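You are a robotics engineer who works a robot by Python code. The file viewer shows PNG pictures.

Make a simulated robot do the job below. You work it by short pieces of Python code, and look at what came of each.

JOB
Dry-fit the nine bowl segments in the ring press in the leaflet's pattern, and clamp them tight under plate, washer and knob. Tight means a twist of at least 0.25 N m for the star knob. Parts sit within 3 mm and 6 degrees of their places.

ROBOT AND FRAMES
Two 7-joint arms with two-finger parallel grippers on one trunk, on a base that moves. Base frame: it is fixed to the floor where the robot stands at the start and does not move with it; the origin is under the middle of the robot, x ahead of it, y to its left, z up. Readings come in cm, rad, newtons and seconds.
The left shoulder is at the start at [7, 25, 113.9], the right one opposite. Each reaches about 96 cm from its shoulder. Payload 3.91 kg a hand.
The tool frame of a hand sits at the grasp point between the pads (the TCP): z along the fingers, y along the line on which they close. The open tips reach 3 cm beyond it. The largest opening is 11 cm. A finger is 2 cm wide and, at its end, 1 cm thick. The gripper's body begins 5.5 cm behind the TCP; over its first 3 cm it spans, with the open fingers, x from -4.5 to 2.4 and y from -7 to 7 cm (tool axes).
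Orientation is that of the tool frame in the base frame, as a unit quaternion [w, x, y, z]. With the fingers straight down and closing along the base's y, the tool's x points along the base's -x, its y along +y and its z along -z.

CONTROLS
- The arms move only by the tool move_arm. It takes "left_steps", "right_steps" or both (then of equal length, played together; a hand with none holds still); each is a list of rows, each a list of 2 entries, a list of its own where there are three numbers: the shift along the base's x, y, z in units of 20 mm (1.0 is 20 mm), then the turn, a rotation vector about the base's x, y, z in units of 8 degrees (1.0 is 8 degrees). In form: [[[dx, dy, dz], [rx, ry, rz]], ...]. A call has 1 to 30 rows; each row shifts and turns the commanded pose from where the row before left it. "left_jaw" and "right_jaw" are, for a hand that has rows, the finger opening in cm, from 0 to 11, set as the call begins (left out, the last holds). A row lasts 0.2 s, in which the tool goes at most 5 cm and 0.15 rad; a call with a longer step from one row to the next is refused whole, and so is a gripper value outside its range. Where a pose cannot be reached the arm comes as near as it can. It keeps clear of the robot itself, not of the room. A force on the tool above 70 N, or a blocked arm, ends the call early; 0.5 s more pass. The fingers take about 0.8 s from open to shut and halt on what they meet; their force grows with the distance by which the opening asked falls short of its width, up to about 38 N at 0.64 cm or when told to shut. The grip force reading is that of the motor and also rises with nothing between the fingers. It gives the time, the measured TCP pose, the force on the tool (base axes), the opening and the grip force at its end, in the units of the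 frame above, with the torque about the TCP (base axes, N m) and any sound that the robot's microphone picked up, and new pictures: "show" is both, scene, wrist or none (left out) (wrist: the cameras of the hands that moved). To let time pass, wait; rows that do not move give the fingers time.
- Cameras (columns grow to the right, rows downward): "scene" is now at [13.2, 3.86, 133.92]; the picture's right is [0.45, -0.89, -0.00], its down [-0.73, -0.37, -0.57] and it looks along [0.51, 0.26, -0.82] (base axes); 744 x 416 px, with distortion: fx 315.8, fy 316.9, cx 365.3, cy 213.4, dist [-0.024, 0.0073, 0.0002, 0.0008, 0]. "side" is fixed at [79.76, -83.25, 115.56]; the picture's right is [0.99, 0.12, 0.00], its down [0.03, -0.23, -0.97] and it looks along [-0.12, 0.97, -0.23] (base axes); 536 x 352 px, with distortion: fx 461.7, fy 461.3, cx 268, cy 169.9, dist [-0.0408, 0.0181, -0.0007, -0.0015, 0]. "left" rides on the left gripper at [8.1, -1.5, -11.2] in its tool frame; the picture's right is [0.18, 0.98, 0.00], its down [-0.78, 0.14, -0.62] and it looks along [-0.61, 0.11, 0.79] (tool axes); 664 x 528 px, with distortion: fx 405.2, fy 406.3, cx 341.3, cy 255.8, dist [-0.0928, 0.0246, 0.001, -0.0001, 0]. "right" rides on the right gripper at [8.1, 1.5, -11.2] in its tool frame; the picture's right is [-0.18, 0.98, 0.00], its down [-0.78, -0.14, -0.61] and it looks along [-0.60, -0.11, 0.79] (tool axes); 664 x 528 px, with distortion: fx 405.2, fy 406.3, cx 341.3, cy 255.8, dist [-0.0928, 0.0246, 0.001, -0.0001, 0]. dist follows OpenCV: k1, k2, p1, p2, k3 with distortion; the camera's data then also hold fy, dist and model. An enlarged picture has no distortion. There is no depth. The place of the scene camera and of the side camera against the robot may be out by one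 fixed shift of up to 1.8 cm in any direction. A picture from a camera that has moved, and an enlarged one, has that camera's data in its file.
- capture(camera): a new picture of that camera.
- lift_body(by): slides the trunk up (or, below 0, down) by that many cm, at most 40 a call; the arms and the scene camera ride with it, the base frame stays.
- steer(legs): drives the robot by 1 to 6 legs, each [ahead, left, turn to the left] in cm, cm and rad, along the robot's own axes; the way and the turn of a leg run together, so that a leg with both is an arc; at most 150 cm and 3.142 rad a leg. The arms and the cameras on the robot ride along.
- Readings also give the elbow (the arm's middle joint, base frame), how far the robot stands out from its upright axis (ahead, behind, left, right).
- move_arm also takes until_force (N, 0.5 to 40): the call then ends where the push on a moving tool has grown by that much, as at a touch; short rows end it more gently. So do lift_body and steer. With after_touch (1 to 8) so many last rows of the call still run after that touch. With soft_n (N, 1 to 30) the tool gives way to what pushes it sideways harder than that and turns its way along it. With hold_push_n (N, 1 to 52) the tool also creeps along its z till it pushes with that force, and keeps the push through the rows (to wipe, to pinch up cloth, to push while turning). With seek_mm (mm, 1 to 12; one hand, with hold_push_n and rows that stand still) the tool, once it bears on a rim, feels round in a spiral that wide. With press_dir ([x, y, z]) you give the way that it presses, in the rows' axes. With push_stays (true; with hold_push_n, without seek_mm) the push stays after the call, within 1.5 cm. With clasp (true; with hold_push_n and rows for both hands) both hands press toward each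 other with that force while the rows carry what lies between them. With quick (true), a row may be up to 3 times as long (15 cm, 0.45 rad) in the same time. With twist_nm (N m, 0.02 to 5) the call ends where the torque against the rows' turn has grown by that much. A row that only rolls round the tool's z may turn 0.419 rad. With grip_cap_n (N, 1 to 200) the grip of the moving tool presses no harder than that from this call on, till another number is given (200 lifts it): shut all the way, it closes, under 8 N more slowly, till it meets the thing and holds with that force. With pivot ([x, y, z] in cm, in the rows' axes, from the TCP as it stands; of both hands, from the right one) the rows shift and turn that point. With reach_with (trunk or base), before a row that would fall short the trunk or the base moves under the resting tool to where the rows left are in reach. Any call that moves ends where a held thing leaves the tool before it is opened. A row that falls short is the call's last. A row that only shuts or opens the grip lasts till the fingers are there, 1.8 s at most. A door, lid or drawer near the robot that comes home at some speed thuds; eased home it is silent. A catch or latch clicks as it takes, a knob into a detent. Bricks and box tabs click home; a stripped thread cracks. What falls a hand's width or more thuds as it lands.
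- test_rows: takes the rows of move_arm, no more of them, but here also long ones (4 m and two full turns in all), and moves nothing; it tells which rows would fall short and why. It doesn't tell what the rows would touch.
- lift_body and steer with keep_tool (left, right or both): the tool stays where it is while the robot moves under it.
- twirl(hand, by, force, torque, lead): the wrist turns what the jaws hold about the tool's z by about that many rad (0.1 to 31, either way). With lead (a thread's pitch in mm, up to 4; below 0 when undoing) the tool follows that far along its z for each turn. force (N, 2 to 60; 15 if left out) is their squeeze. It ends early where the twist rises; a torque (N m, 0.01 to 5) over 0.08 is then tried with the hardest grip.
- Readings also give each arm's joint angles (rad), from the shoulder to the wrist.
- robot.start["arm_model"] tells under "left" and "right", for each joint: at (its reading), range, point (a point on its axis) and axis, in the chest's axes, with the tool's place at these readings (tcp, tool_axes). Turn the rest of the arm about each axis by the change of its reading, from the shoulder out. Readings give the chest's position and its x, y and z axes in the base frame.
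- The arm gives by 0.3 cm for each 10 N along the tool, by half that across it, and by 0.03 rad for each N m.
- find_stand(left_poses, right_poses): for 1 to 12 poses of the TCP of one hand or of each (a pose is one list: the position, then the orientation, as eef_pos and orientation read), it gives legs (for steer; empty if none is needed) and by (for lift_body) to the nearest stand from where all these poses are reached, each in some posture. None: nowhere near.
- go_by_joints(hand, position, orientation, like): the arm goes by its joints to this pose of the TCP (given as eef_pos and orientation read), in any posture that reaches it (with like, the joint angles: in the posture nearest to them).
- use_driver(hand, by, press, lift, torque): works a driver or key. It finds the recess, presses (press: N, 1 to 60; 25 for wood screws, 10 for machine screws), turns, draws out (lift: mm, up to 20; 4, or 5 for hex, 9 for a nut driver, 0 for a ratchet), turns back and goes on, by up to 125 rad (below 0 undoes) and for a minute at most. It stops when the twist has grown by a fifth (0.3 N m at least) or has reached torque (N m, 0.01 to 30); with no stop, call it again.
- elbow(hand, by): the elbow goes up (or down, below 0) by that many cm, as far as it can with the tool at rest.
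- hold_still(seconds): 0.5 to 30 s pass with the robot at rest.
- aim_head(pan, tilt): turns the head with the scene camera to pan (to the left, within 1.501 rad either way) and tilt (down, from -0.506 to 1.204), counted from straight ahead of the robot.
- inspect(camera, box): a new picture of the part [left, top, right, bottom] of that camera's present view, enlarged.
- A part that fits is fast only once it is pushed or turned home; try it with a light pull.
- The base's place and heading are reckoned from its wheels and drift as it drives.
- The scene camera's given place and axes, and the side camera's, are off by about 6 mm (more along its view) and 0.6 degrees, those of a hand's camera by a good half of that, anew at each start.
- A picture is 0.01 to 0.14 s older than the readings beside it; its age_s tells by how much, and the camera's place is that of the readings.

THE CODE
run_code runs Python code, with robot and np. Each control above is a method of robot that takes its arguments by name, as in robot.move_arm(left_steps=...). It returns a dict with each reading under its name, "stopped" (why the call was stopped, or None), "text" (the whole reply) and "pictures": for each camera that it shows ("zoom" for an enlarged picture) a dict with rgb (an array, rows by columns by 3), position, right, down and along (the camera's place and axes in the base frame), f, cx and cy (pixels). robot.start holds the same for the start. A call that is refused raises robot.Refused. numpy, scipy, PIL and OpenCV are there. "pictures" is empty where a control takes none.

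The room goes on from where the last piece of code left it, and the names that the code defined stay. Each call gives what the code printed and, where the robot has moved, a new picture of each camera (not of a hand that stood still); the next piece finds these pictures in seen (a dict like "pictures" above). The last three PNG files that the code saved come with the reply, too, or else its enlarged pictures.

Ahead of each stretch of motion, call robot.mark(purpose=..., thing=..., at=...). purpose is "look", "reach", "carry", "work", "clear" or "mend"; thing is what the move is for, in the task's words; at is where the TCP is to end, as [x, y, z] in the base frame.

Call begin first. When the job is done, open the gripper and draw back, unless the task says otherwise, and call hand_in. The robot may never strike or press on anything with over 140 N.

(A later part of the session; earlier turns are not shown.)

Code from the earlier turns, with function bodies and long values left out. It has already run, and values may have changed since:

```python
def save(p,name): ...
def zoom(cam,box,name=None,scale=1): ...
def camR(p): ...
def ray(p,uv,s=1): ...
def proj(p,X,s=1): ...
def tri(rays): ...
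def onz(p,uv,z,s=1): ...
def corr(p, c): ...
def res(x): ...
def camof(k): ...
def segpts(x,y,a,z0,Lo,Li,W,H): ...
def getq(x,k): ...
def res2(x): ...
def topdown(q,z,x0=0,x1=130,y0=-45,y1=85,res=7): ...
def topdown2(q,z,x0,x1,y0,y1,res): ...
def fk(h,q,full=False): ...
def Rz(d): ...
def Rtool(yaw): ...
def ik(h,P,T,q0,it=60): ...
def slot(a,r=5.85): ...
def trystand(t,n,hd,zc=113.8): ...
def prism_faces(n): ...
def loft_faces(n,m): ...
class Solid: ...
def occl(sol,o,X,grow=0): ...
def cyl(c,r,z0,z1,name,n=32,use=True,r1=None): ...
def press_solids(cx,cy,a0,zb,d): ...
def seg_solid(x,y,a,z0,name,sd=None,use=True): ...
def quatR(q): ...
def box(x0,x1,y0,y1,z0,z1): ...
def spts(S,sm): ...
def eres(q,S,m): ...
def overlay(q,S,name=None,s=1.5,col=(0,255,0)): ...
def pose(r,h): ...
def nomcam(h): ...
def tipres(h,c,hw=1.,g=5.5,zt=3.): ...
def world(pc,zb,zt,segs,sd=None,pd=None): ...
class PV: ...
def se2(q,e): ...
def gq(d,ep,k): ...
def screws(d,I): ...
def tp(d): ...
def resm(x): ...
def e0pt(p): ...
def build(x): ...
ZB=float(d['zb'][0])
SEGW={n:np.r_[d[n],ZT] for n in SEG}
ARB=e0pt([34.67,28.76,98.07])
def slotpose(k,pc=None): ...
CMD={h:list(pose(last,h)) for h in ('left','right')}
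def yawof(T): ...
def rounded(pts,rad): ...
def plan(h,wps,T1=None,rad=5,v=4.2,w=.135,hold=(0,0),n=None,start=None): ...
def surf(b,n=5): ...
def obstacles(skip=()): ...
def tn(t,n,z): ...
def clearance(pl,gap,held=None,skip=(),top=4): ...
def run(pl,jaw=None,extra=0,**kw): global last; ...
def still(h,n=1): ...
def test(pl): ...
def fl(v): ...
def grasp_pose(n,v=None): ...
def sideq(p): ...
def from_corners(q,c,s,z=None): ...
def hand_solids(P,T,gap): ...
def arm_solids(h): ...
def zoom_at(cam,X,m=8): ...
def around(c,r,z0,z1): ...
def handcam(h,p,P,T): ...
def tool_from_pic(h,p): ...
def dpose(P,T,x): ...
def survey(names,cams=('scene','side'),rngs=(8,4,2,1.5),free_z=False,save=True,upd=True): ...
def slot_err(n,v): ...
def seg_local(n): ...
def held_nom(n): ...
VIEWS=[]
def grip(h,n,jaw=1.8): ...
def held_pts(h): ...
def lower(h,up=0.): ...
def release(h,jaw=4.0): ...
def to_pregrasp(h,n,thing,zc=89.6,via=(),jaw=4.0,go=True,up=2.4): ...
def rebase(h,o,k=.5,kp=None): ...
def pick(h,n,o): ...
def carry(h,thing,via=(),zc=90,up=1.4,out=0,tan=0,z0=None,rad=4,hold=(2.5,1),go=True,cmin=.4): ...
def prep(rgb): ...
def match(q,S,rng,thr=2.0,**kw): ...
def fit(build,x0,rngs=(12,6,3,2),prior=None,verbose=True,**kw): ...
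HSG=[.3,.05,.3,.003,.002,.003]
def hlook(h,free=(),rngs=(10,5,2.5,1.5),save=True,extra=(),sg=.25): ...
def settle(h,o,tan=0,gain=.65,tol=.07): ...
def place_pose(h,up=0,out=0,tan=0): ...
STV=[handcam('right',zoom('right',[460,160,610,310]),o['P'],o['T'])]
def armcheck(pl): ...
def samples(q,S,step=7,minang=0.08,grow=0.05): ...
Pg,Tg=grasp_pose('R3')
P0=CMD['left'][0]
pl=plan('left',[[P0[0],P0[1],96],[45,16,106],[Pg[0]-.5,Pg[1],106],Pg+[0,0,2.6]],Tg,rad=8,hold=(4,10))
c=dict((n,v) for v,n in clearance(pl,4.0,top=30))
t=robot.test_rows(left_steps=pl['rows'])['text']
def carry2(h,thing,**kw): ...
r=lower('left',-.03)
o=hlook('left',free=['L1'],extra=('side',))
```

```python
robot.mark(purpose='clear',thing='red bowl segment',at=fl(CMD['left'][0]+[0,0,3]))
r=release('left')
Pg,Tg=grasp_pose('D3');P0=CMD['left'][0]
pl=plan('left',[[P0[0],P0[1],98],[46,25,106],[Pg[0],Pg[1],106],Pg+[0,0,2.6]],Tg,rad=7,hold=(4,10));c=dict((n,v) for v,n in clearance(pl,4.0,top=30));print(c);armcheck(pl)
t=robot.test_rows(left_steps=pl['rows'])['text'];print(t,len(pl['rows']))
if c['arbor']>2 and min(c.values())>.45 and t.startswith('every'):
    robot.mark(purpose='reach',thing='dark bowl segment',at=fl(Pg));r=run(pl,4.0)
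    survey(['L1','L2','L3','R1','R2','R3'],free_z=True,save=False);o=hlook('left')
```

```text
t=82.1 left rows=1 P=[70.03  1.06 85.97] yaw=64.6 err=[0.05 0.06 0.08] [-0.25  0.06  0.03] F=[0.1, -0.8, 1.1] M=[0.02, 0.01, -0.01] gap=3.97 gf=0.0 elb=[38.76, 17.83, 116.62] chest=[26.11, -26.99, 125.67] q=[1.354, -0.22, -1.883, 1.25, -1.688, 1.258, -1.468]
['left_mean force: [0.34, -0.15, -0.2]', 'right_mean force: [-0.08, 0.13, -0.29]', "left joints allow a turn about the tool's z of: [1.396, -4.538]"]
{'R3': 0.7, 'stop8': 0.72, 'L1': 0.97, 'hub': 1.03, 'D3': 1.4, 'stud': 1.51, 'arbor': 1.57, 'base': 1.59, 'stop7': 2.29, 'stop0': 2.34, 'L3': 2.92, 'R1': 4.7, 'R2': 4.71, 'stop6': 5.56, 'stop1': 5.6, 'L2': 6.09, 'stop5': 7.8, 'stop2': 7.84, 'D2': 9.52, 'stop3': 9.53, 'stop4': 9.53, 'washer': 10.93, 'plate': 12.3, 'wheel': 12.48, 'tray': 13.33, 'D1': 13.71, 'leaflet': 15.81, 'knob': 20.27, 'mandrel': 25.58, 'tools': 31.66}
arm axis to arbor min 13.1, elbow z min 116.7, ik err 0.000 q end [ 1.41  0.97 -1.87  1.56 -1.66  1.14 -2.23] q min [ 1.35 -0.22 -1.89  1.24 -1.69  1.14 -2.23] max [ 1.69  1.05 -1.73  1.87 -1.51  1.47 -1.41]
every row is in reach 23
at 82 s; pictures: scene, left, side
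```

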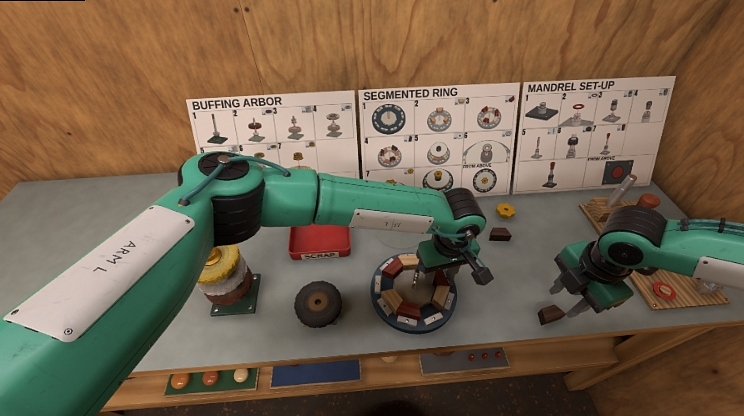

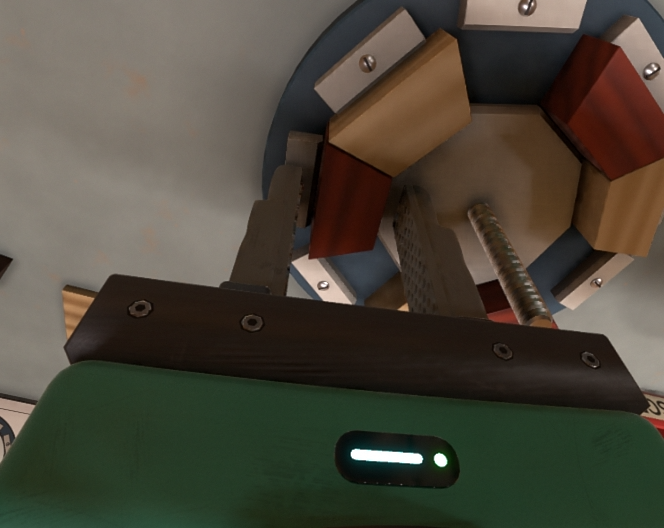

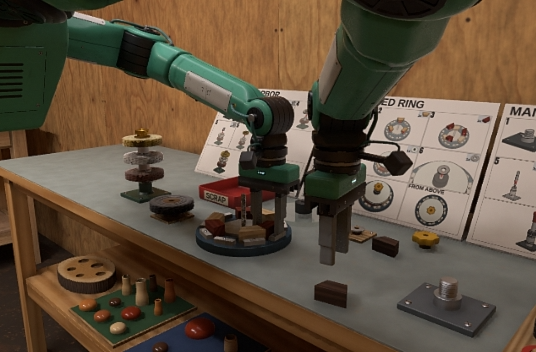

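```python
h_,full_,zz_,_,_,P_,T_=[v for v in VIEWS if v[0]=='left'][0];q_=handcam('left',full_,P_,T_)
print(ARB,onz(q_,(349,66),98.0));W_=np.array([onz(q_,uv,95.6) for uv in [(272,50),(425,52),(350,133),(295,105),(405,103)]]);print(W_,np.linalg.norm(W_[:,:2]-ARB[:2],axis=1))
rw=np.linalg.norm(W_[:,:2]-ARB[:2],axis=1).max()
if rw<5.4:
    robot.mark(purpose='reach',thing='dark bowl segment',at=fl(Pg));r=run(pl,4.0)
    survey(['L1','L2','L3','R1','R2','R3'],free_z=True,save=False);o=hlook('left')
```

```text
[33.562 28.556 98.07 ] [33.638 28.548 98.   ]
[[37.884 26.098 95.6  ]
 [28.968 30.232 95.6  ]
 [35.559 33.268 95.6  ]
 [38.199 29.863 95.6  ]
 [31.249 32.839 95.6  ]] [4.972 4.89  5.117 4.818 4.867]
t=87.6 left rows=23 P=[26.99 43.65 86.56] yaw=72.6 err=[-0.04  0.16 -0.05] [-0.02 -0.16  0.15] F=[0.3, 0.8, 0.6] M=[0.03, -0.03, 0.01] gap=3.97 gf=0.0 elb=[-4.22, 30.13, 121.2] chest=[25.81, -26.89, 125.63] q=[1.408, 0.977, -1.862, 1.569, -1.669, 1.141, -2.218]
["left joints allow a turn about the tool's z of: [0.698, -5.236]"]
fit [(645, 0.08), (637, 0.14)] held [None, None]
L1 [67.034 -1.847  5.141 81.667] moved [-0.  0.  0.] 0.0 slot err: rad 0.07 mm, tan -0.80 mm, z -0.01 mm, yaw -0.11 deg
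L2 [58.798  4.068  3.049 81.669] moved [-0. -0. -0.] 0.0 slot err: rad -0.22 mm, tan 0.27 mm, z 0.01 mm, yaw 0.06 deg
L3 [68.056  8.417  0.959 81.659] moved [0. 0. 0.] 0.1 slot err: rad 0.51 mm, tan 0.35 mm, z -0.09 mm, yaw 0.30 deg
R1 [59.747  0.19   3.742 81.665] moved [-0. -0.  0.] -0.0 slot err: rad 0.46 mm, tan -0.22 mm, z -0.03 mm, yaw -0.23 deg
R2 [64.085  9.471  1.651 81.664] moved [ 0.  0. -0.] -0.0 slot err: rad 0.56 mm, tan 0.79 mm, z -0.04 mm, yaw -0.04 deg
R3 [69.934  1.004  5.842 81.666] moved [-0.04 -0.02 -0.  ] 0.1 slot err: rad -0.24 mm, tan -0.36 mm, z -0.03 mm, yaw 0.07 deg
fit [(54, 0.2), (119, 0.09)] held [None, None]
 true-cmd [-0.1    0.129 -0.053] [ 0.06 -0.1   0.19]  true-pic [-0.055 -0.066  0.009] [ 0.14  0.07 -0.02]
at 88 s; pictures: scene, left, side, a.png
```

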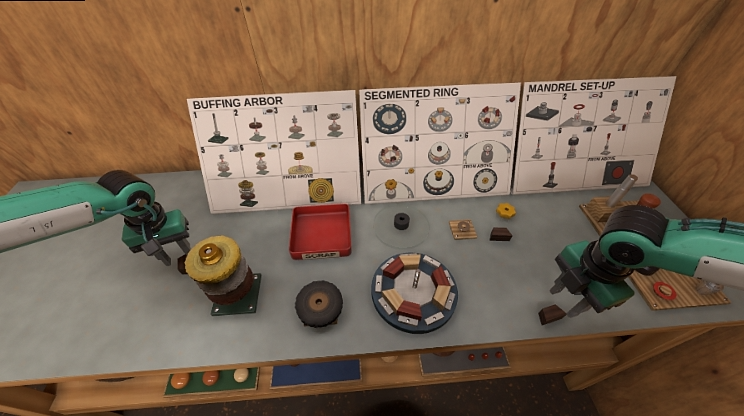

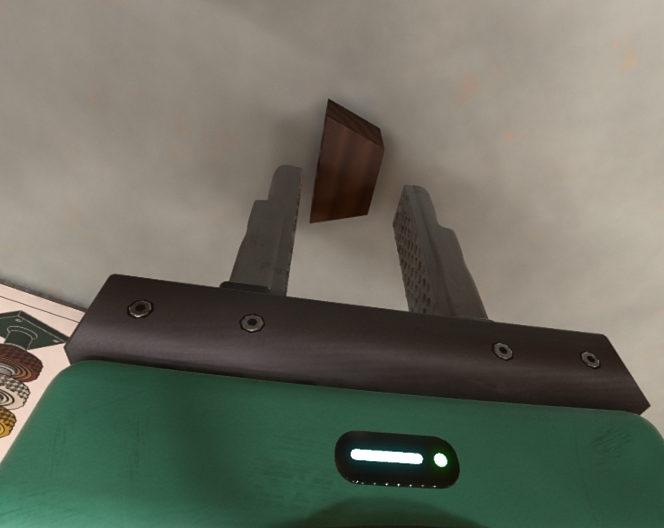

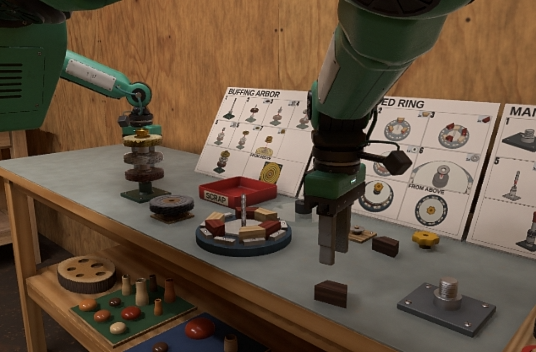

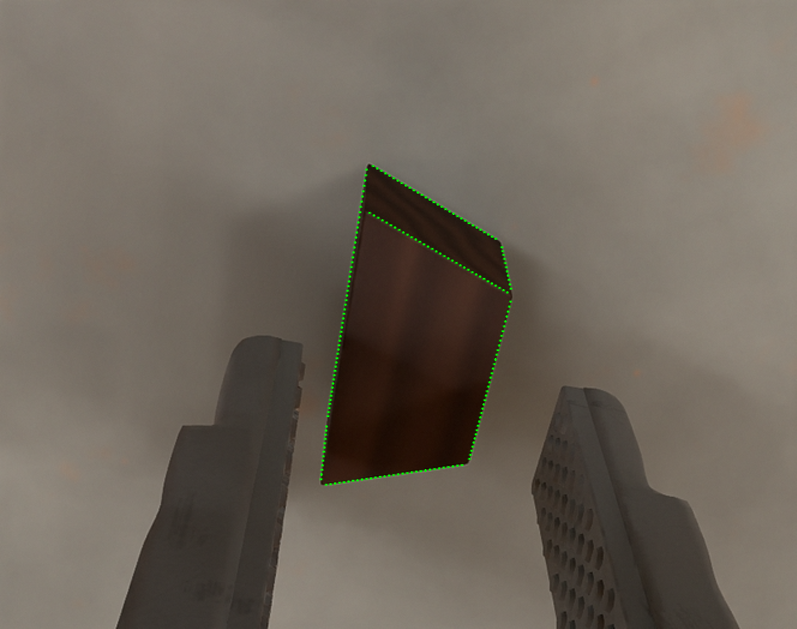

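```python
arb=cyl(ARB,5.2,80,98.2,'arbor',16,False)
pick('left','D3',o);TAN=0.
r=carry2('left','dark bowl segment',z0=107,via=[[48,26,107]],zc=96,rad=7,out=1.4,up=1.5,hold=(14,5))
if r: o=hlook('left',extra=('side',),rngs=(14,8,4,2,1.5))
```

```text
t=88.6 left rows=3 P=[27.09 43.66 84.05] yaw=72.6 err=[0.06 0.17 0.04] [-0.02 -0.16  0.15] F=[0.3, 0.2, 0.4] M=[0.0, -0.05, 0.02] gap=3.97 gf=0.0 elb=[-3.7, 30.46, 120.09] chest=[25.81, -26.9, 125.63] q=[1.367, 0.953, -1.868, 1.534, -1.684, 1.101, -2.22]
["left joints allow a turn about the tool's z of: [0.698, -5.236]"]
t=89.2 left rows=1 P=[27.09 43.65 84.06] yaw=72.6 err=[0.06 0.16 0.05] [-0.07  0.09  0.15] F=[-0.2, -0.6, -0.3] M=[-0.01, 0.0, -0.02] gap=2.51 gf=26.9 elb=[-3.74, 30.32, 119.93] chest=[25.81, -26.89, 125.63] q=[1.367, 0.953, -1.868, 1.536, -1.682, 1.103, -2.22]
['left_mean force: [0.03, -0.21, 0.05]', 'right_mean force: [-0.42, -0.2, -0.5]', "left joints allow a turn about the tool's z of: [0.698, -5.236]"]
[(0.57, 'R3'), (0.6, 'L3'), (0.64, 'stop0'), (1.04, 'stop1'), (1.04, 'stop8'), (1.5, 'base')]
every row is in reach
NOT RUN
arm axis to arbor min 11.8, elbow z min 117.4, ik err 0.000 q end [ 1.37 -0.21 -1.86  1.14 -1.65  1.27 -0.89] q min [ 1.36 -0.21 -1.87  1.14 -1.68  1.1  -2.23] max [ 1.7   1.05 -1.72  1.81 -1.5   1.5  -0.87]
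{'arbor': 2.2, 'stud': 3.31} 25 [[68.285  8.364 97.383]
 [70.447  6.484 94.958]
 [71.561  5.515 91.513]
 [71.702  5.393 88.721]
 [71.702  5.393 87.319]]
t=95.2 left rows=25 P=[71.72  5.37 87.46] yaw=-255.5 err=[ 0.02 -0.02  0.14] [-0.18  0.14 -0.11] F=[-0.6, -0.3, 0.1] M=[0.02, -0.04, 0.0] gap=2.5 gf=37.7 elb=[38.52, 18.47, 117.56] chest=[26.12, -27.15, 125.59] q=[1.375, -0.201, -1.848, 1.169, -1.66, 1.276, -0.878]
["left joints allow a turn about the tool's z of: [2.094, -3.84]"]
fit [(439, 0.21), (396, 0.23), (395, 0.21)] held [(32, 0.26), (82, 0.22), (45, 0.21)]
 true-cmd [-0.043 -0.22   0.168] [ 0.02  0.32 -0.22]  true-pic [-0.106 -0.12   0.079] [ 0.12  0.31 -0.04]
 held [0.    0.012 4.189] [-0.02  0.12  0.04] | up [0.005 0.002 1.   ] slot err: rad 12.69 mm, tan -1.95 mm, z 16.29 mm, yaw -0.26 deg
at 95 s; pictures: scene, left, side, a.png, b.png
```

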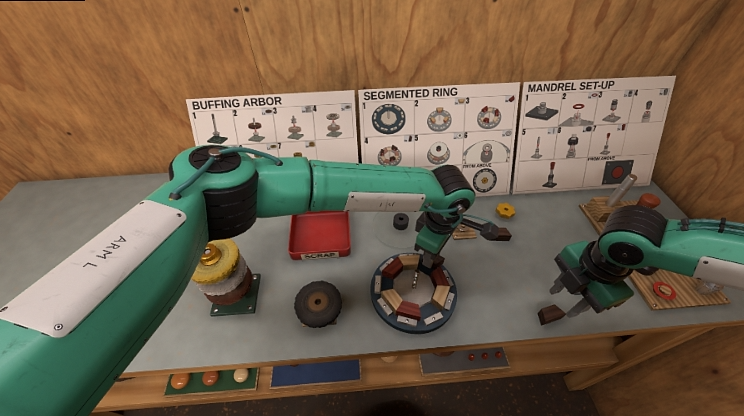

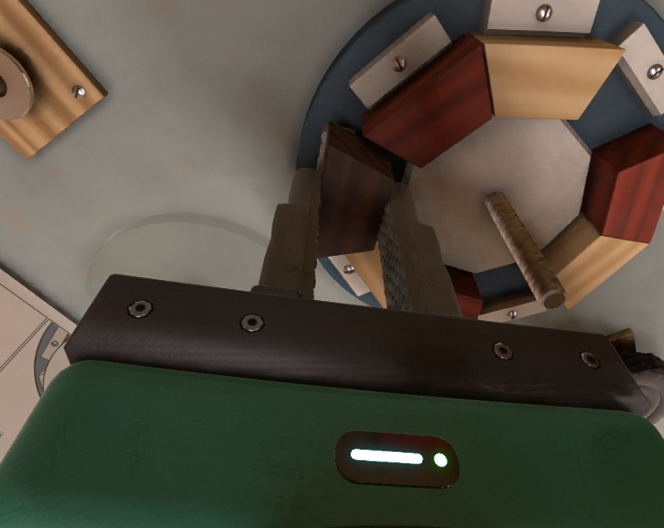

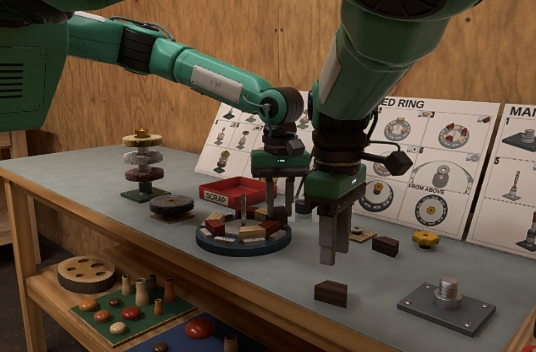

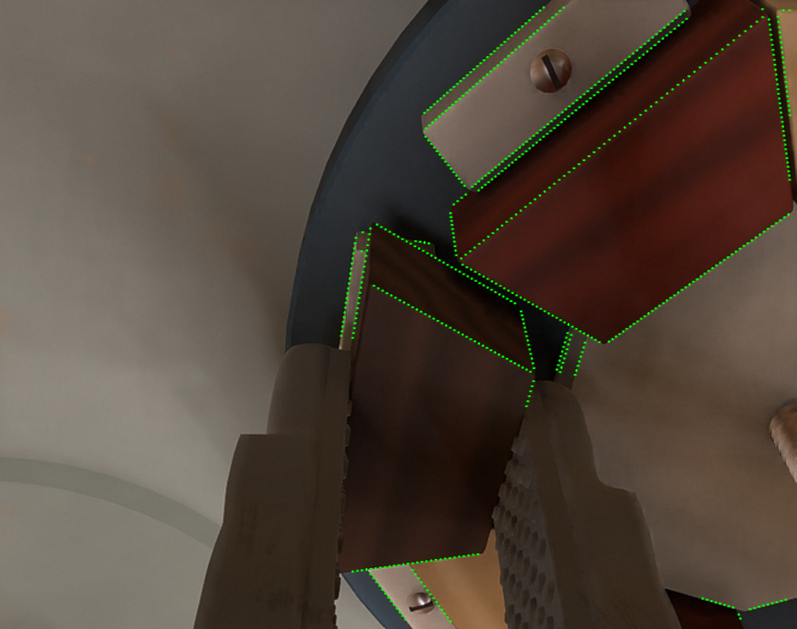

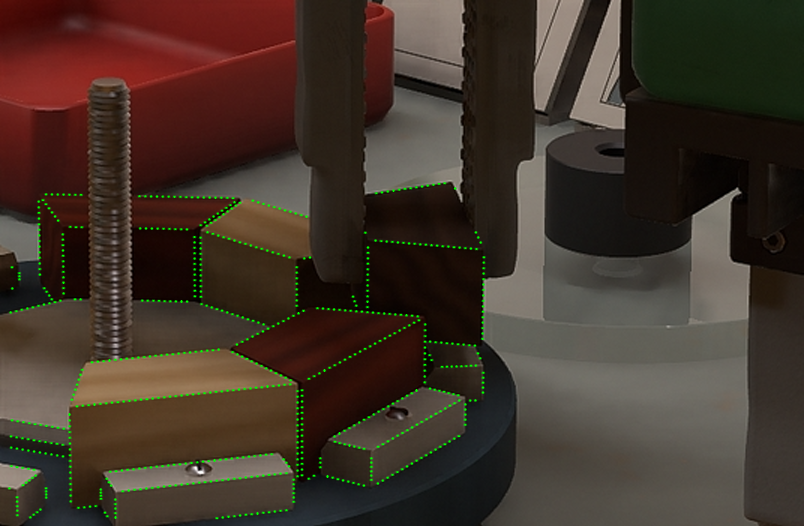

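```python
def wedge_in(h):
    W=[place_pose(h,u,ou)[0] for u,ou in ((1.35,.55),(1.08,.1),(.6,.02),(-.03,.02))];Tp=place_pose(h)[1]
    return run(plan(h,W,Tp,rad=.2,v=.42,w=.02,hold=(0,1.6)),until_force=6)
def hlook_locked(h,**kw):
    global HSG
    k=HSG;HSG=[.002,.002,.002,.001,.001,.001]
    try: return hlook(h,**kw)
    finally: HSG=k
rebase('left',o);r=wedge_in('left');o=hlook_locked('left',free=['R3','L3'],extra=('side',))
```

```text
t=97.2 left rows=8 P=[70.5   5.17 85.88] yaw=-255.5 err=[0.12 0.13 0.05] [-0.3   0.13 -0.15] F=[-0.1, -0.5, 2.4] M=[0.03, -0.02, -0.01] gap=2.5 gf=37.2 elb=[37.82, 19.35, 116.93] chest=[26.08, -27.16, 125.6] q=[1.356, -0.18, -1.869, 1.204, -1.682, 1.253, -0.857]
["left joints allow a turn about the tool's z of: [2.094, -3.84]"]
fit [(445, 0.2), (376, 0.26), (443, 0.18)] held [(20, 0.23), (42, 0.11), (24, 0.28)]
 true-cmd [0.012 0.087 0.043] [ 0.01  0.17 -0.29]  true-pic [-0.07  -0.144  0.144] [ 0.23  0.17 -0.09]
  R3 moved [-0.009  0.     0.001 -0.001] slot err: rad -0.33 mm, tan -0.39 mm, z -0.03 mm, yaw 0.11 deg
  L3 moved [-0.011  0.016  0.001 -0.   ] slot err: rad 0.58 mm, tan 0.53 mm, z -0.09 mm, yaw 0.34 deg
 held [-0.001  0.012  4.189] [-0.01  0.02  0.01] | up [ 0.003 -0.002  1.   ] slot err: rad 0.42 mm, tan 0.86 mm, z 0.14 mm, yaw -0.26 deg
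at 97 s; pictures: scene, left, side, a.png, b.png
```

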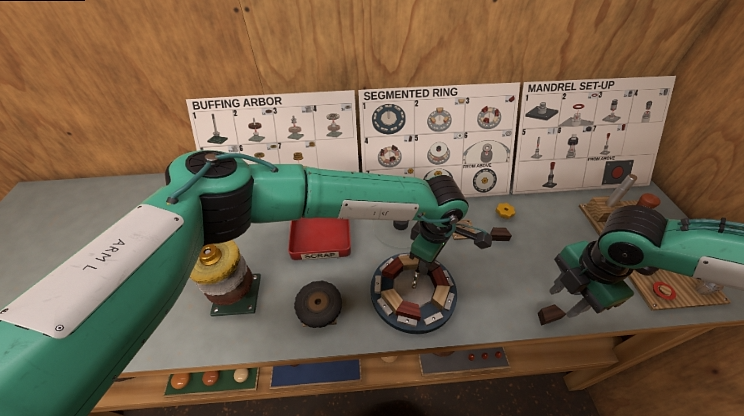

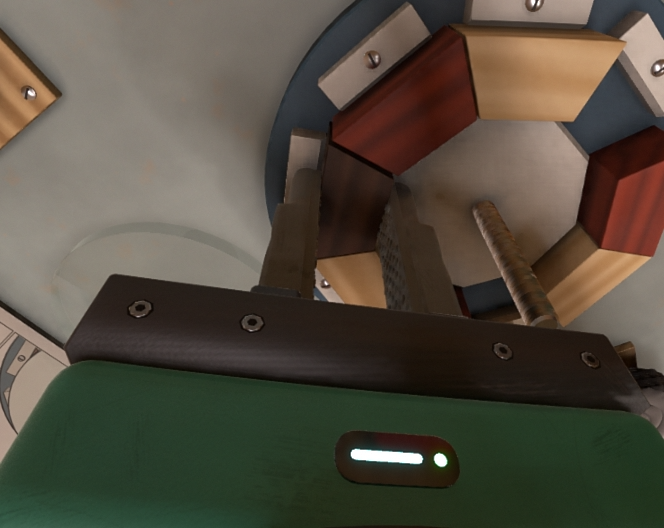

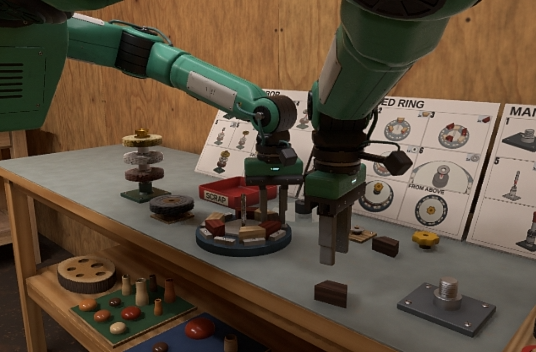

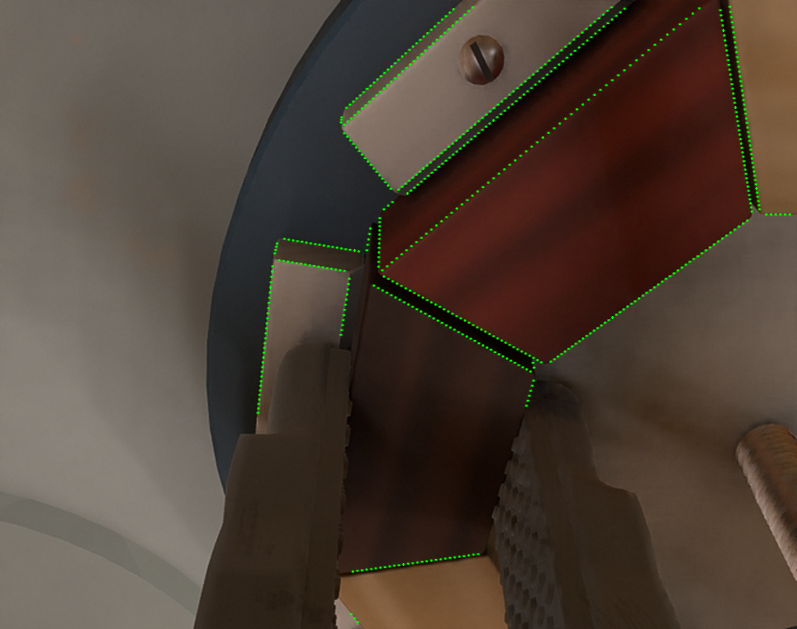

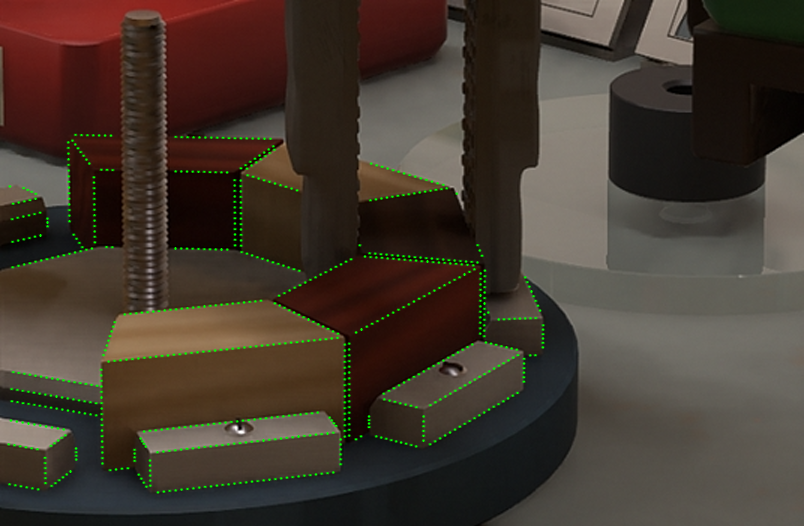

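```python
robot.mark(purpose='clear',thing='dark bowl segment',at=[38,27,110])
r=release('left');P0=CMD['left'][0]
pl=plan('left',[[P0[0],P0[1],99],[38,27,110]],Rtool(60),rad=7,hold=(4,0));c=dict((n,v) for v,n in clearance(pl,4.0,top=30));print(c);armcheck(pl)
assert c['arbor']>2 and min(c.values())>.45
r=run(pl)
survey(['L1','L2','L3','R1','R2','R3','D3'],free_z=True,save=False);o=hlook('right')
```

```text
t=97.7 left rows=1 P=[70.42  5.25 85.72] yaw=-255.5 err=[ 0.04  0.21 -0.11] [ 0.08 -0.31 -0.15] F=[0.3, -0.4, 0.1] M=[0.01, -0.01, 0.0] gap=3.99 gf=0.1 elb=[37.82, 19.35, 116.93] chest=[26.11, -27.15, 125.59] q=[1.356, -0.178, -1.874, 1.21, -1.691, 1.248, -0.848]
['left_mean force: [-0.34, -0.16, 1.11]', 'right_mean force: [-0.3, -0.29, 0.17]', "left joints allow a turn about the tool's z of: [2.094, -3.84]"]
{'stop0': 0.66, 'D3': 0.68, 'R3': 0.92, 'hub': 0.95, 'L3': 1.03, 'stud': 1.51, 'base': 1.53, 'stop1': 2.33, 'stop8': 2.33, 'L1': 2.95, 'R2': 2.98, 'stop7': 5.57, 'stop2': 5.58, 'L2': 6.11, 'arbor': 6.16, 'R1': 6.18, 'stop6': 7.83, 'stop3': 7.84, 'plate': 8.3, 'D2': 9.48, 'stop5': 9.48, 'stop4': 9.49, 'washer': 9.79, 'wheel': 13.14, 'tray': 13.51, 'D1': 13.97, 'knob': 19.08, 'leaflet': 20.15, 'mandrel': 24.3, 'tools': 31.1}
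arm axis to arbor min 19.1, elbow z min 116.7, ik err 0.000 q end [ 1.74  0.84 -1.69  2.   -1.46  1.53 -1.92] q min [ 1.35 -0.18 -1.87  1.2  -1.68  1.25 -1.92] max [ 1.74  0.84 -1.69  2.   -1.46  1.53 -0.84]
t=101.7 left rows=15 P=[ 38.15  27.21 109.79] yaw=60.1 err=[ 0.15  0.21 -0.21] [-0.24 -0.27  0.1 ] F=[-0.3, -0.1, -0.2] M=[-0.02, -0.02, -0.01] gap=3.99 gf=0.1 elb=[0.76, 31.75, 130.1] chest=[25.89, -26.9, 125.68] q=[1.744, 0.843, -1.691, 2.004, -1.463, 1.525, -1.913]
["left joints allow a turn about the tool's z of: [1.047, -4.887]"]
fit [(643, 0.07), (646, 0.14)] held [None, None]
L1 [67.035 -1.847  5.141 81.667] moved [ 0.  0. -0.] -0.0 slot err: rad 0.07 mm, tan -0.79 mm, z -0.02 mm, yaw -0.12 deg
L2 [58.798  4.069  3.049 81.668] moved [ 0.  0. -0.] -0.0 slot err: rad -0.22 mm, tan 0.26 mm, z -0.01 mm, yaw 0.06 deg
L3 [68.055  8.417  0.958 81.66 ] moved [ 0.01 -0.02  0.  ] -0.1 slot err: rad 0.50 mm, tan 0.36 mm, z -0.09 mm, yaw 0.26 deg
R1 [59.749  0.189  3.742 81.665] moved [ 0. -0. -0.] 0.0 slot err: rad 0.46 mm, tan -0.21 mm, z -0.04 mm, yaw -0.23 deg
R2 [64.086  9.472  1.651 81.664] moved [ 0.  0. -0.] -0.0 slot err: rad 0.57 mm, tan 0.78 mm, z -0.05 mm, yaw -0.05 deg
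R3 [69.938  1.01   5.842 81.662] moved [ 0.01  0.01 -0.  ] -0.1 slot err: rad -0.24 mm, tan -0.28 mm, z -0.07 mm, yaw 0.05 deg
D3 [70.362  5.143  0.253 81.672] moved [0.01 0.1  0.  ] -0.2 slot err: rad 0.41 mm, tan 0.97 mm, z 0.03 mm, yaw -0.17 deg
fit [(56, 0.21), (106, 0.22)] held [None, None]
 true-cmd [-0.073 -0.079 -0.059] [ 0.33  0.1  -0.25]  true-pic [ 0.023  0.022 -0.095] [0.1  0.17 0.08]
at 102 s; pictures: scene, left, side, a.png
```

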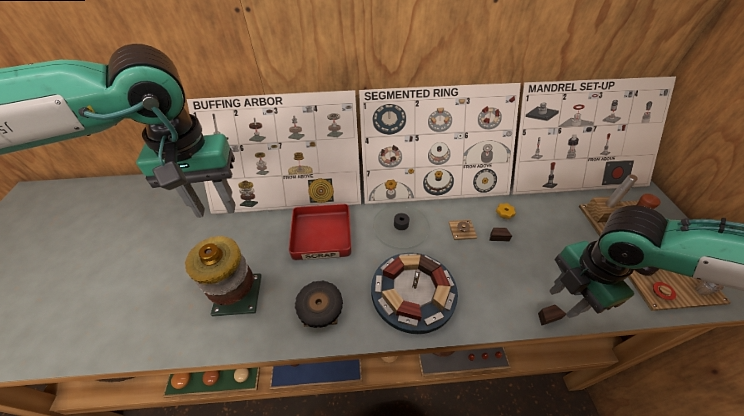

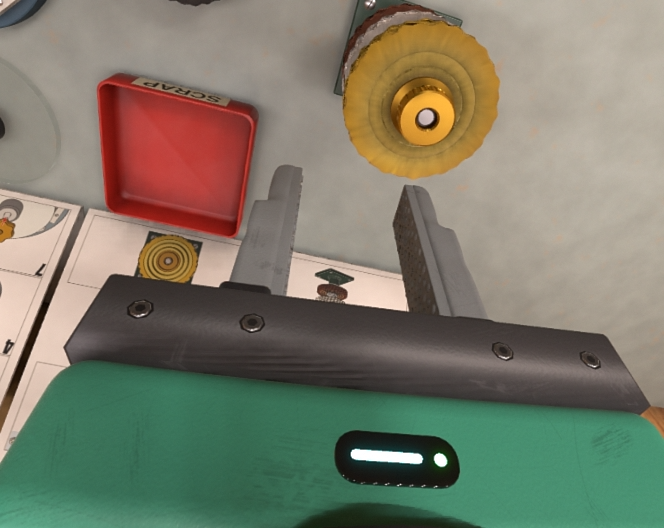

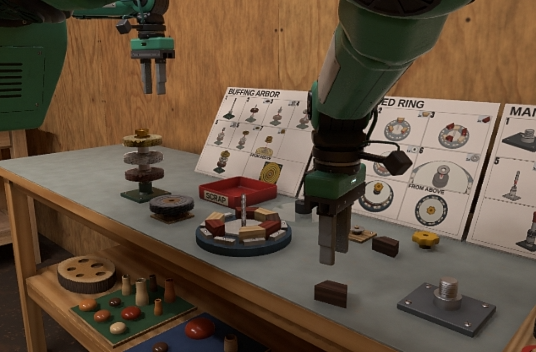

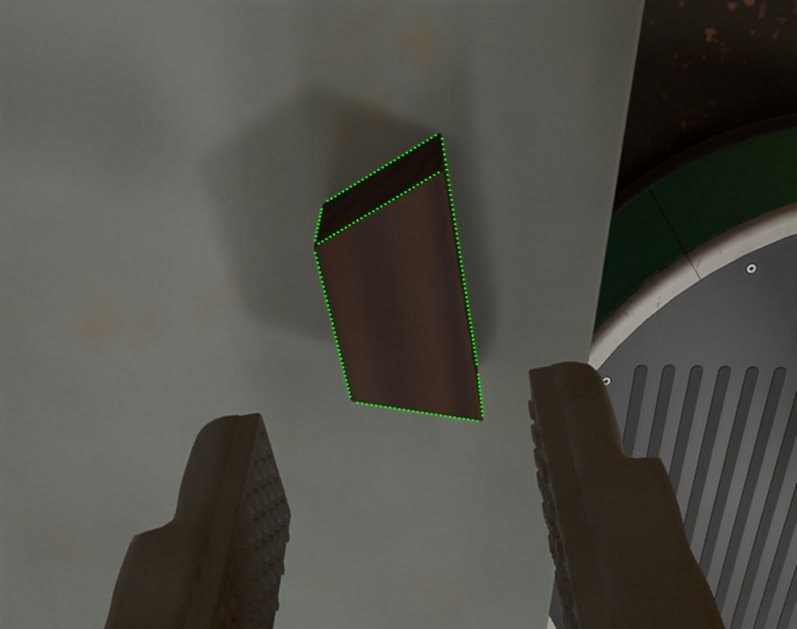

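```python
def pick(h,n,o):
    rebase(h,o);Pg,Tg=grasp_pose(n);r=run(plan(h,[Pg],Tg,v=2.2))
    assert not r['stopped'] and np.linalg.norm(r[h+'_contact_force'])<4
    r=grip(h,n);assert 2.3<r[h+'_finger_gap']<2.62
pick('right','D1',o);TAN=-.05
r=carry2('right','dark bowl segment',z0=90,zc=91,rad=3,out=1.4,up=1.5,hold=(2.5,3))
if r: o=hlook('right',extra=('side',),rngs=(14,8,4,2,1.5))
```

```text
t=103.6 right rows=5 P=[ 82.76 -19.37  84.02] yaw=-202.6 err=[ 0.09 -0.08  0.01] [0.25 0.07 0.36] F=[0.4, 0.5, 0.2] M=[0.03, 0.0, 0.0] gap=3.97 gf=0.1 elb=[86.58, -51.51, 121.17] chest=[25.9, -26.89, 125.68] q=[1.058, 1.407, -1.689, 2.079, 1.152, -1.073, -0.99]
["right joints allow a turn about the tool's z of: [4.014, -1.92]"]
t=104.4 right rows=1 P=[ 82.77 -19.37  84.03] yaw=-202.6 err=[ 0.1  -0.08  0.02] [-0.2  -0.43  0.36] F=[-0.9, 1.1, -0.3] M=[0.02, 0.0, 0.01] gap=2.48 gf=27.1 elb=[86.8, -51.64, 121.31] chest=[25.89, -26.89, 125.68] q=[1.058, 1.405, -1.689, 2.08, 1.147, -1.082, -0.983]
['left_mean force: [-0.22, -0.14, -0.21]', 'right_mean force: [0.09, -0.38, 0.43]', "right joints allow a turn about the tool's z of: [4.014, -1.92]"]
[(0.51, 'L1'), (0.54, 'R1'), (0.64, 'stop6'), (1.01, 'stop5'), (1.06, 'stop7'), (1.5, 'base')]
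every row is in reach
NOT RUN
arm axis to arbor min 38.6, elbow z min 112.9, ik err 0.000 q end [ 1.11  0.82 -1.65  2.17  1.08 -1.42 -0.5 ] q min [ 1.06  0.82 -1.69  2.07  1.08 -1.45 -1.01] max [ 1.16  1.44 -1.62  2.26  1.23 -1.08 -0.49]
{'arbor': 32.06, 'stud': 3.63} 11 [[69.394 -8.79  90.664]
 [66.59  -6.573 90.804]
 [63.804 -4.37  90.683]
 [62.682 -3.483 88.643]
 [62.667 -3.471 87.319]]
t=107.6 right rows=11 P=[62.57 -3.52 87.28] yaw=-195.3 err=[-0.1  -0.05 -0.04] [ 0.33 -0.16  0.06] F=[-0.6, -0.9, -0.3] M=[0.04, 0.03, 0.02] gap=2.47 gf=37.3 elb=[87.52, -30.18, 113.15] chest=[25.87, -26.94, 125.51] q=[1.127, 0.82, -1.665, 2.19, 1.066, -1.415, -0.478]
["right joints allow a turn about the tool's z of: [4.014, -2.618]"]
fit [(501, 0.16), (406, 0.12), (442, 0.18)] held [(39, 0.37), (85, 0.16), (64, 0.25)]
 true-cmd [-0.179 -0.035  0.028] [ 0.27 -0.16  0.07]  true-pic [ 0.008 -0.033 -0.011] [0.09 0.11 0.02]
 held [-0.041  0.043  4.092] [0.   0.11 0.12] | up [-0.005 -0.004  1.   ] slot err: rad 15.02 mm, tan -2.48 mm, z 15.86 mm, yaw -0.05 deg
at 108 s; pictures: scene, right, side, a.png, b.png
```

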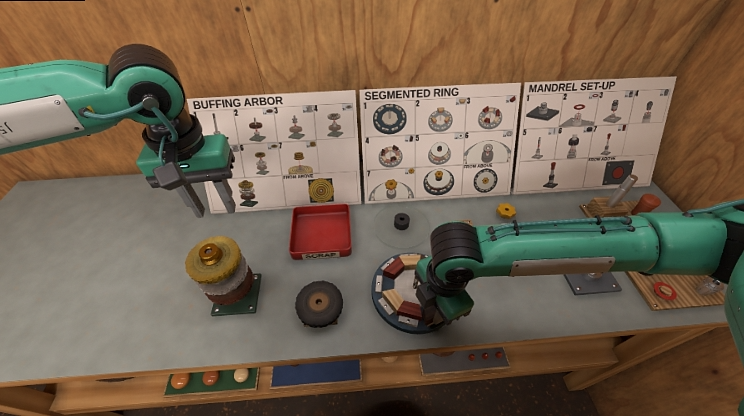

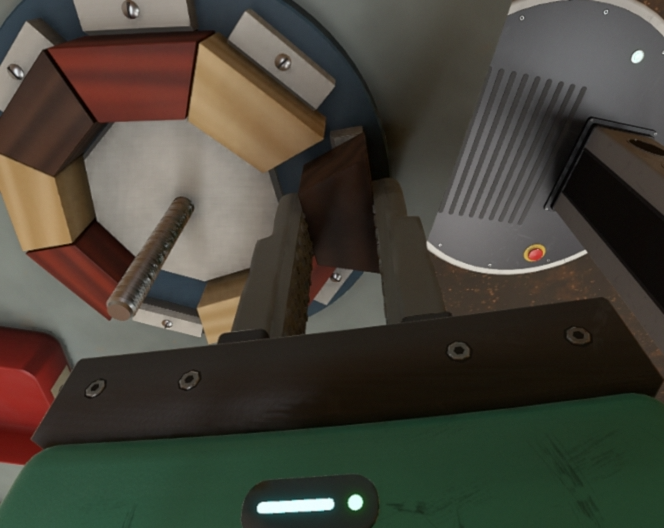

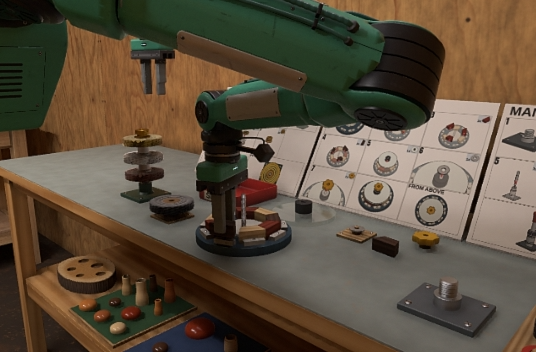

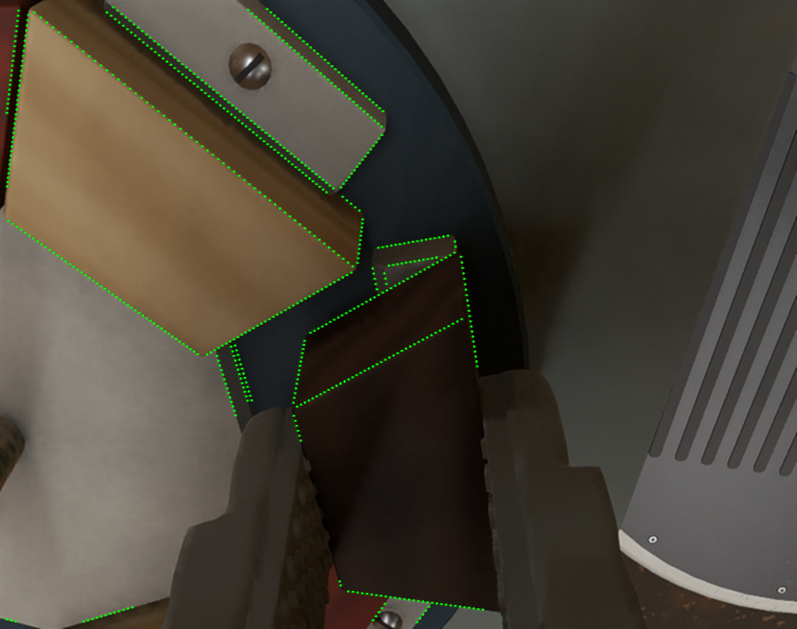

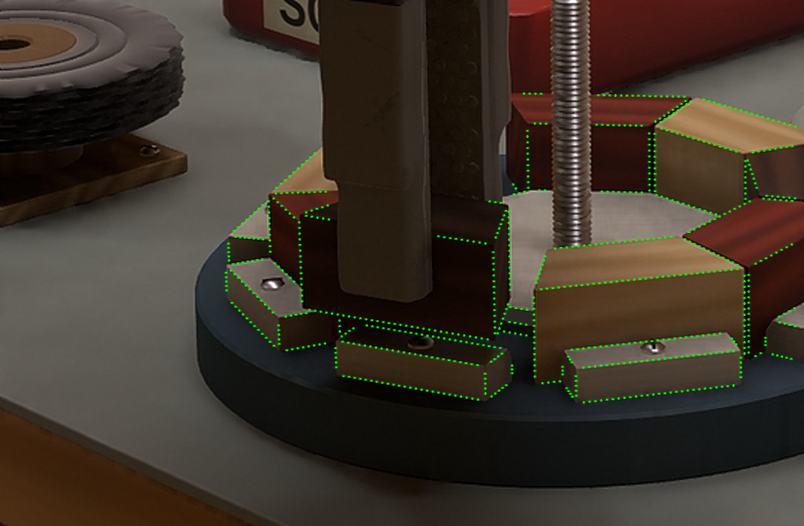

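```python
STV.append(handcam('right',zoom('right',[75,180,235,330]),o['P'],o['T']))
rebase('right',o,kp=.65);r=wedge_in('right');o=hlook_locked('right',free=['L1','R1'],extra=('side',))
```

```text
t=109.6 right rows=8 P=[63.38 -2.09 85.79] yaw=-195.2 err=[0.29 0.02 0.06] [ 0.07 -0.24  0.06] F=[0.7, -0.7, 2.5] M=[-0.03, -0.05, 0.04] gap=2.47 gf=37.5 elb=[87.5, -28.94, 112.72] chest=[25.81, -26.86, 125.77] q=[1.126, 0.796, -1.684, 2.121, 1.066, -1.381, -0.511]
["right joints allow a turn about the tool's z of: [4.014, -2.618]"]
fit [(444, 0.16), (311, 0.2), (404, 0.17)] held [(12, 0.2), (26, 0.29), (21, 0.13)]
 true-cmd [0.173 0.011 0.036] [ 0.09 -0.21 -0.02]  true-pic [0.037 0.092 0.034] [ 0.1   0.04 -0.1 ]
  L1 moved [ 0.148  0.011  0.003 -0.   ] slot err: rad 0.59 mm, tan 0.60 mm, z -0.02 mm, yaw 0.05 deg
  R1 moved [ 0.001  0.016 -0.    -0.   ] slot err: rad 0.36 mm, tan -0.34 mm, z -0.04 mm, yaw -0.24 deg
 held [-0.042  0.043  4.091] [-0.04  0.    0.01] | up [-0.002 -0.001  1.   ] slot err: rad -0.48 mm, tan 1.26 mm, z 0.07 mm, yaw 0.09 deg
at 110 s; pictures: scene, right, side, a.png, b.png
```

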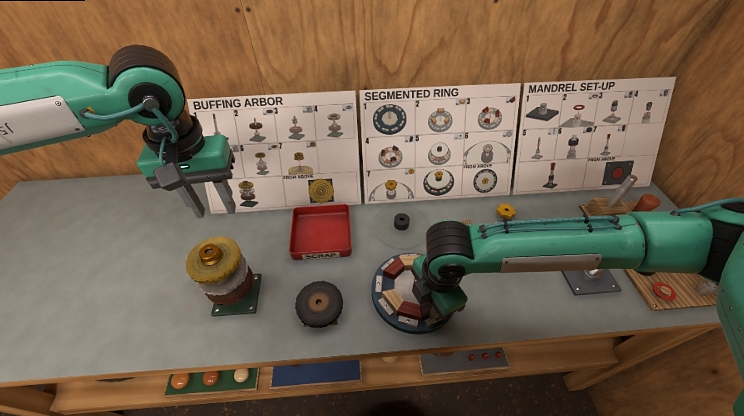

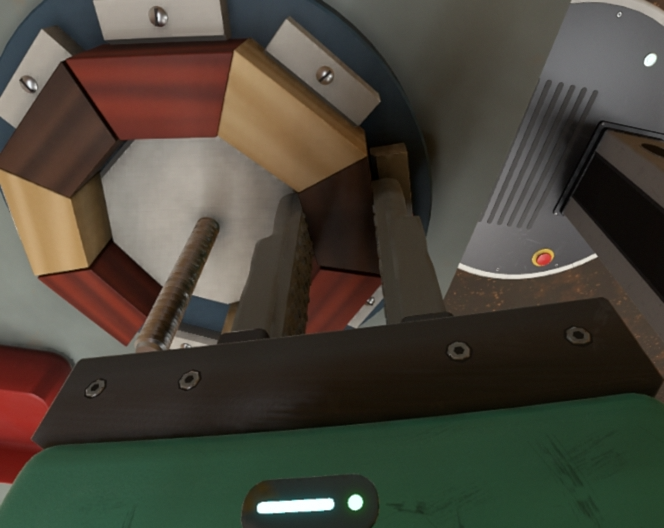

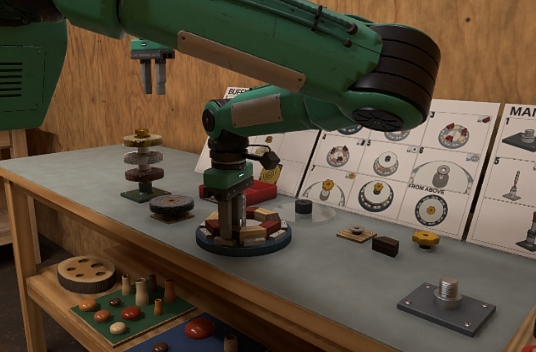

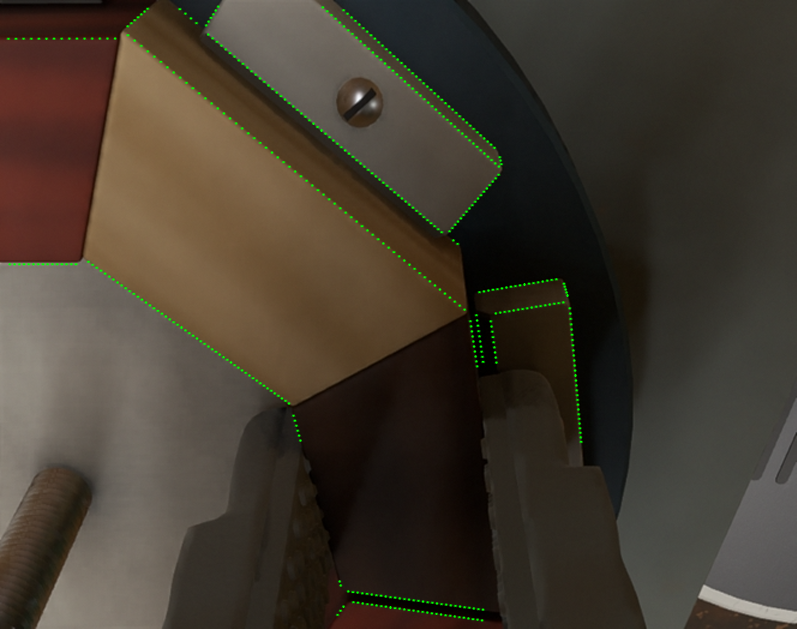

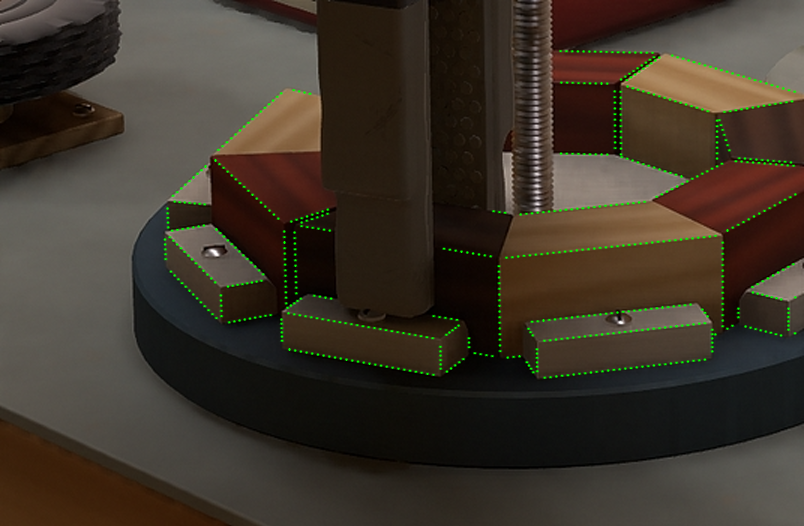

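```python
robot.mark(purpose='clear',thing='dark bowl segment',at=fl(CMD['right'][0]+[0,0,3]))
v_=o['v'].copy();r=release('right');SEGW['D1']=np.r_[v_[:3],ZB]
survey(['D2'],cams=('side',),save=False,upd=False)
r=to_pregrasp('right','D2','dark bowl segment',zc=90,via=[[70,-3.3,90]])
if r:
    survey(['L1','L2','L3','R1','R2','R3','D3','D1'],free_z=True,save=False);o=hlook('right')
```

```text
t=110.2 right rows=1 P=[63.32 -2.09 85.72] yaw=-195.2 err=[ 0.23  0.02 -0.01] [-0.04 -0.22  0.06] F=[-0.3, -0.9, 1.0] M=[-0.02, 0.0, 0.02] gap=3.97 gf=0.1 elb=[87.37, -29.0, 113.01] chest=[25.83, -26.83, 125.77] q=[1.126, 0.796, -1.684, 2.121, 1.066, -1.381, -0.513]
['left_mean force: [0.07, -0.42, 0.12]', 'right_mean force: [-0.1, -0.07, 1.05]', "right joints allow a turn about the tool's z of: [4.014, -2.618]"]
fit [(212, 0.11)] held [None]
D2 [92.529  0.284 -2.309 79.855] moved [ 0.01  0.   -0.  ] 0.3 
[(0.56, 'stop6'), (0.69, 'D1'), (0.84, 'hub'), (0.89, 'L1')]
every row is in reach
t=113.5 right rows=11 P=[92.78  0.38 86.26] yaw=-222.2 err=[ 0.26  0.1  -0.15] [0.04 0.11 0.44] F=[0.4, -0.6, 0.1] M=[0.01, 0.03, -0.02] gap=3.97 gf=0.0 elb=[88.92, -35.04, 116.63] chest=[26.01, -26.92, 125.64] q=[1.183, 0.974, -1.532, 1.508, 1.363, -1.272, -0.871]
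["right joints allow a turn about the tool's z of: [3.84, -2.094]"]
fit [(630, 0.08), (641, 0.13)] held [None, None]
L1 [67.186 -1.83   5.142 81.666] moved [ 0.    0.01 -0.  ] -0.1 slot err: rad 0.54 mm, tan 0.65 mm, z -0.03 mm, yaw -0.03 deg
L2 [58.798  4.067  3.049 81.668] moved [ 0. -0.  0.] -0.0 slot err: rad -0.23 mm, tan 0.28 mm, z -0.00 mm, yaw 0.04 deg
L3 [68.056  8.42   0.962 81.659] moved [ 0.  0. -0.] 0.2 slot err: rad 0.54 mm, tan 0.37 mm, z -0.09 mm, yaw 0.45 deg
R1 [59.753  0.185  3.747 81.669] moved [ 0.   -0.02  0.  ] 0.3 slot err: rad 0.44 mm, tan -0.15 mm, z 0.01 mm, yaw 0.03 deg
R2 [64.086  9.474  1.653 81.666] moved [0. 0. 0.] 0.1 slot err: rad 0.58 mm, tan 0.77 mm, z -0.03 mm, yaw 0.05 deg
R3 [69.983  1.035  5.84  81.664] moved [0.05 0.03 0.  ] -0.1 slot err: rad 0.06 mm, tan 0.14 mm, z -0.05 mm, yaw -0.03 deg
D3 [70.358  5.146  0.253 81.675] moved [-0.  0.  0.] 0.0 slot err: rad 0.38 mm, tan 1.00 mm, z 0.07 mm, yaw -0.15 deg
D1 [63.225 -2.111 -1.839 81.663] moved [ 0.    0.01 -0.01] -0.1 slot err: rad -0.59 mm, tan 1.28 mm, z -0.05 mm, yaw -0.05 deg
fit [(55, 0.28), (124, 0.16)] held [None, None]
 true-cmd [ 0.207  0.033 -0.222] [0.27 0.22 0.3 ]  true-pic [-0.004 -0.15   0.028] [0.23 0.22 0.01]
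at 114 s; pictures: scene, right, side, a.png
```

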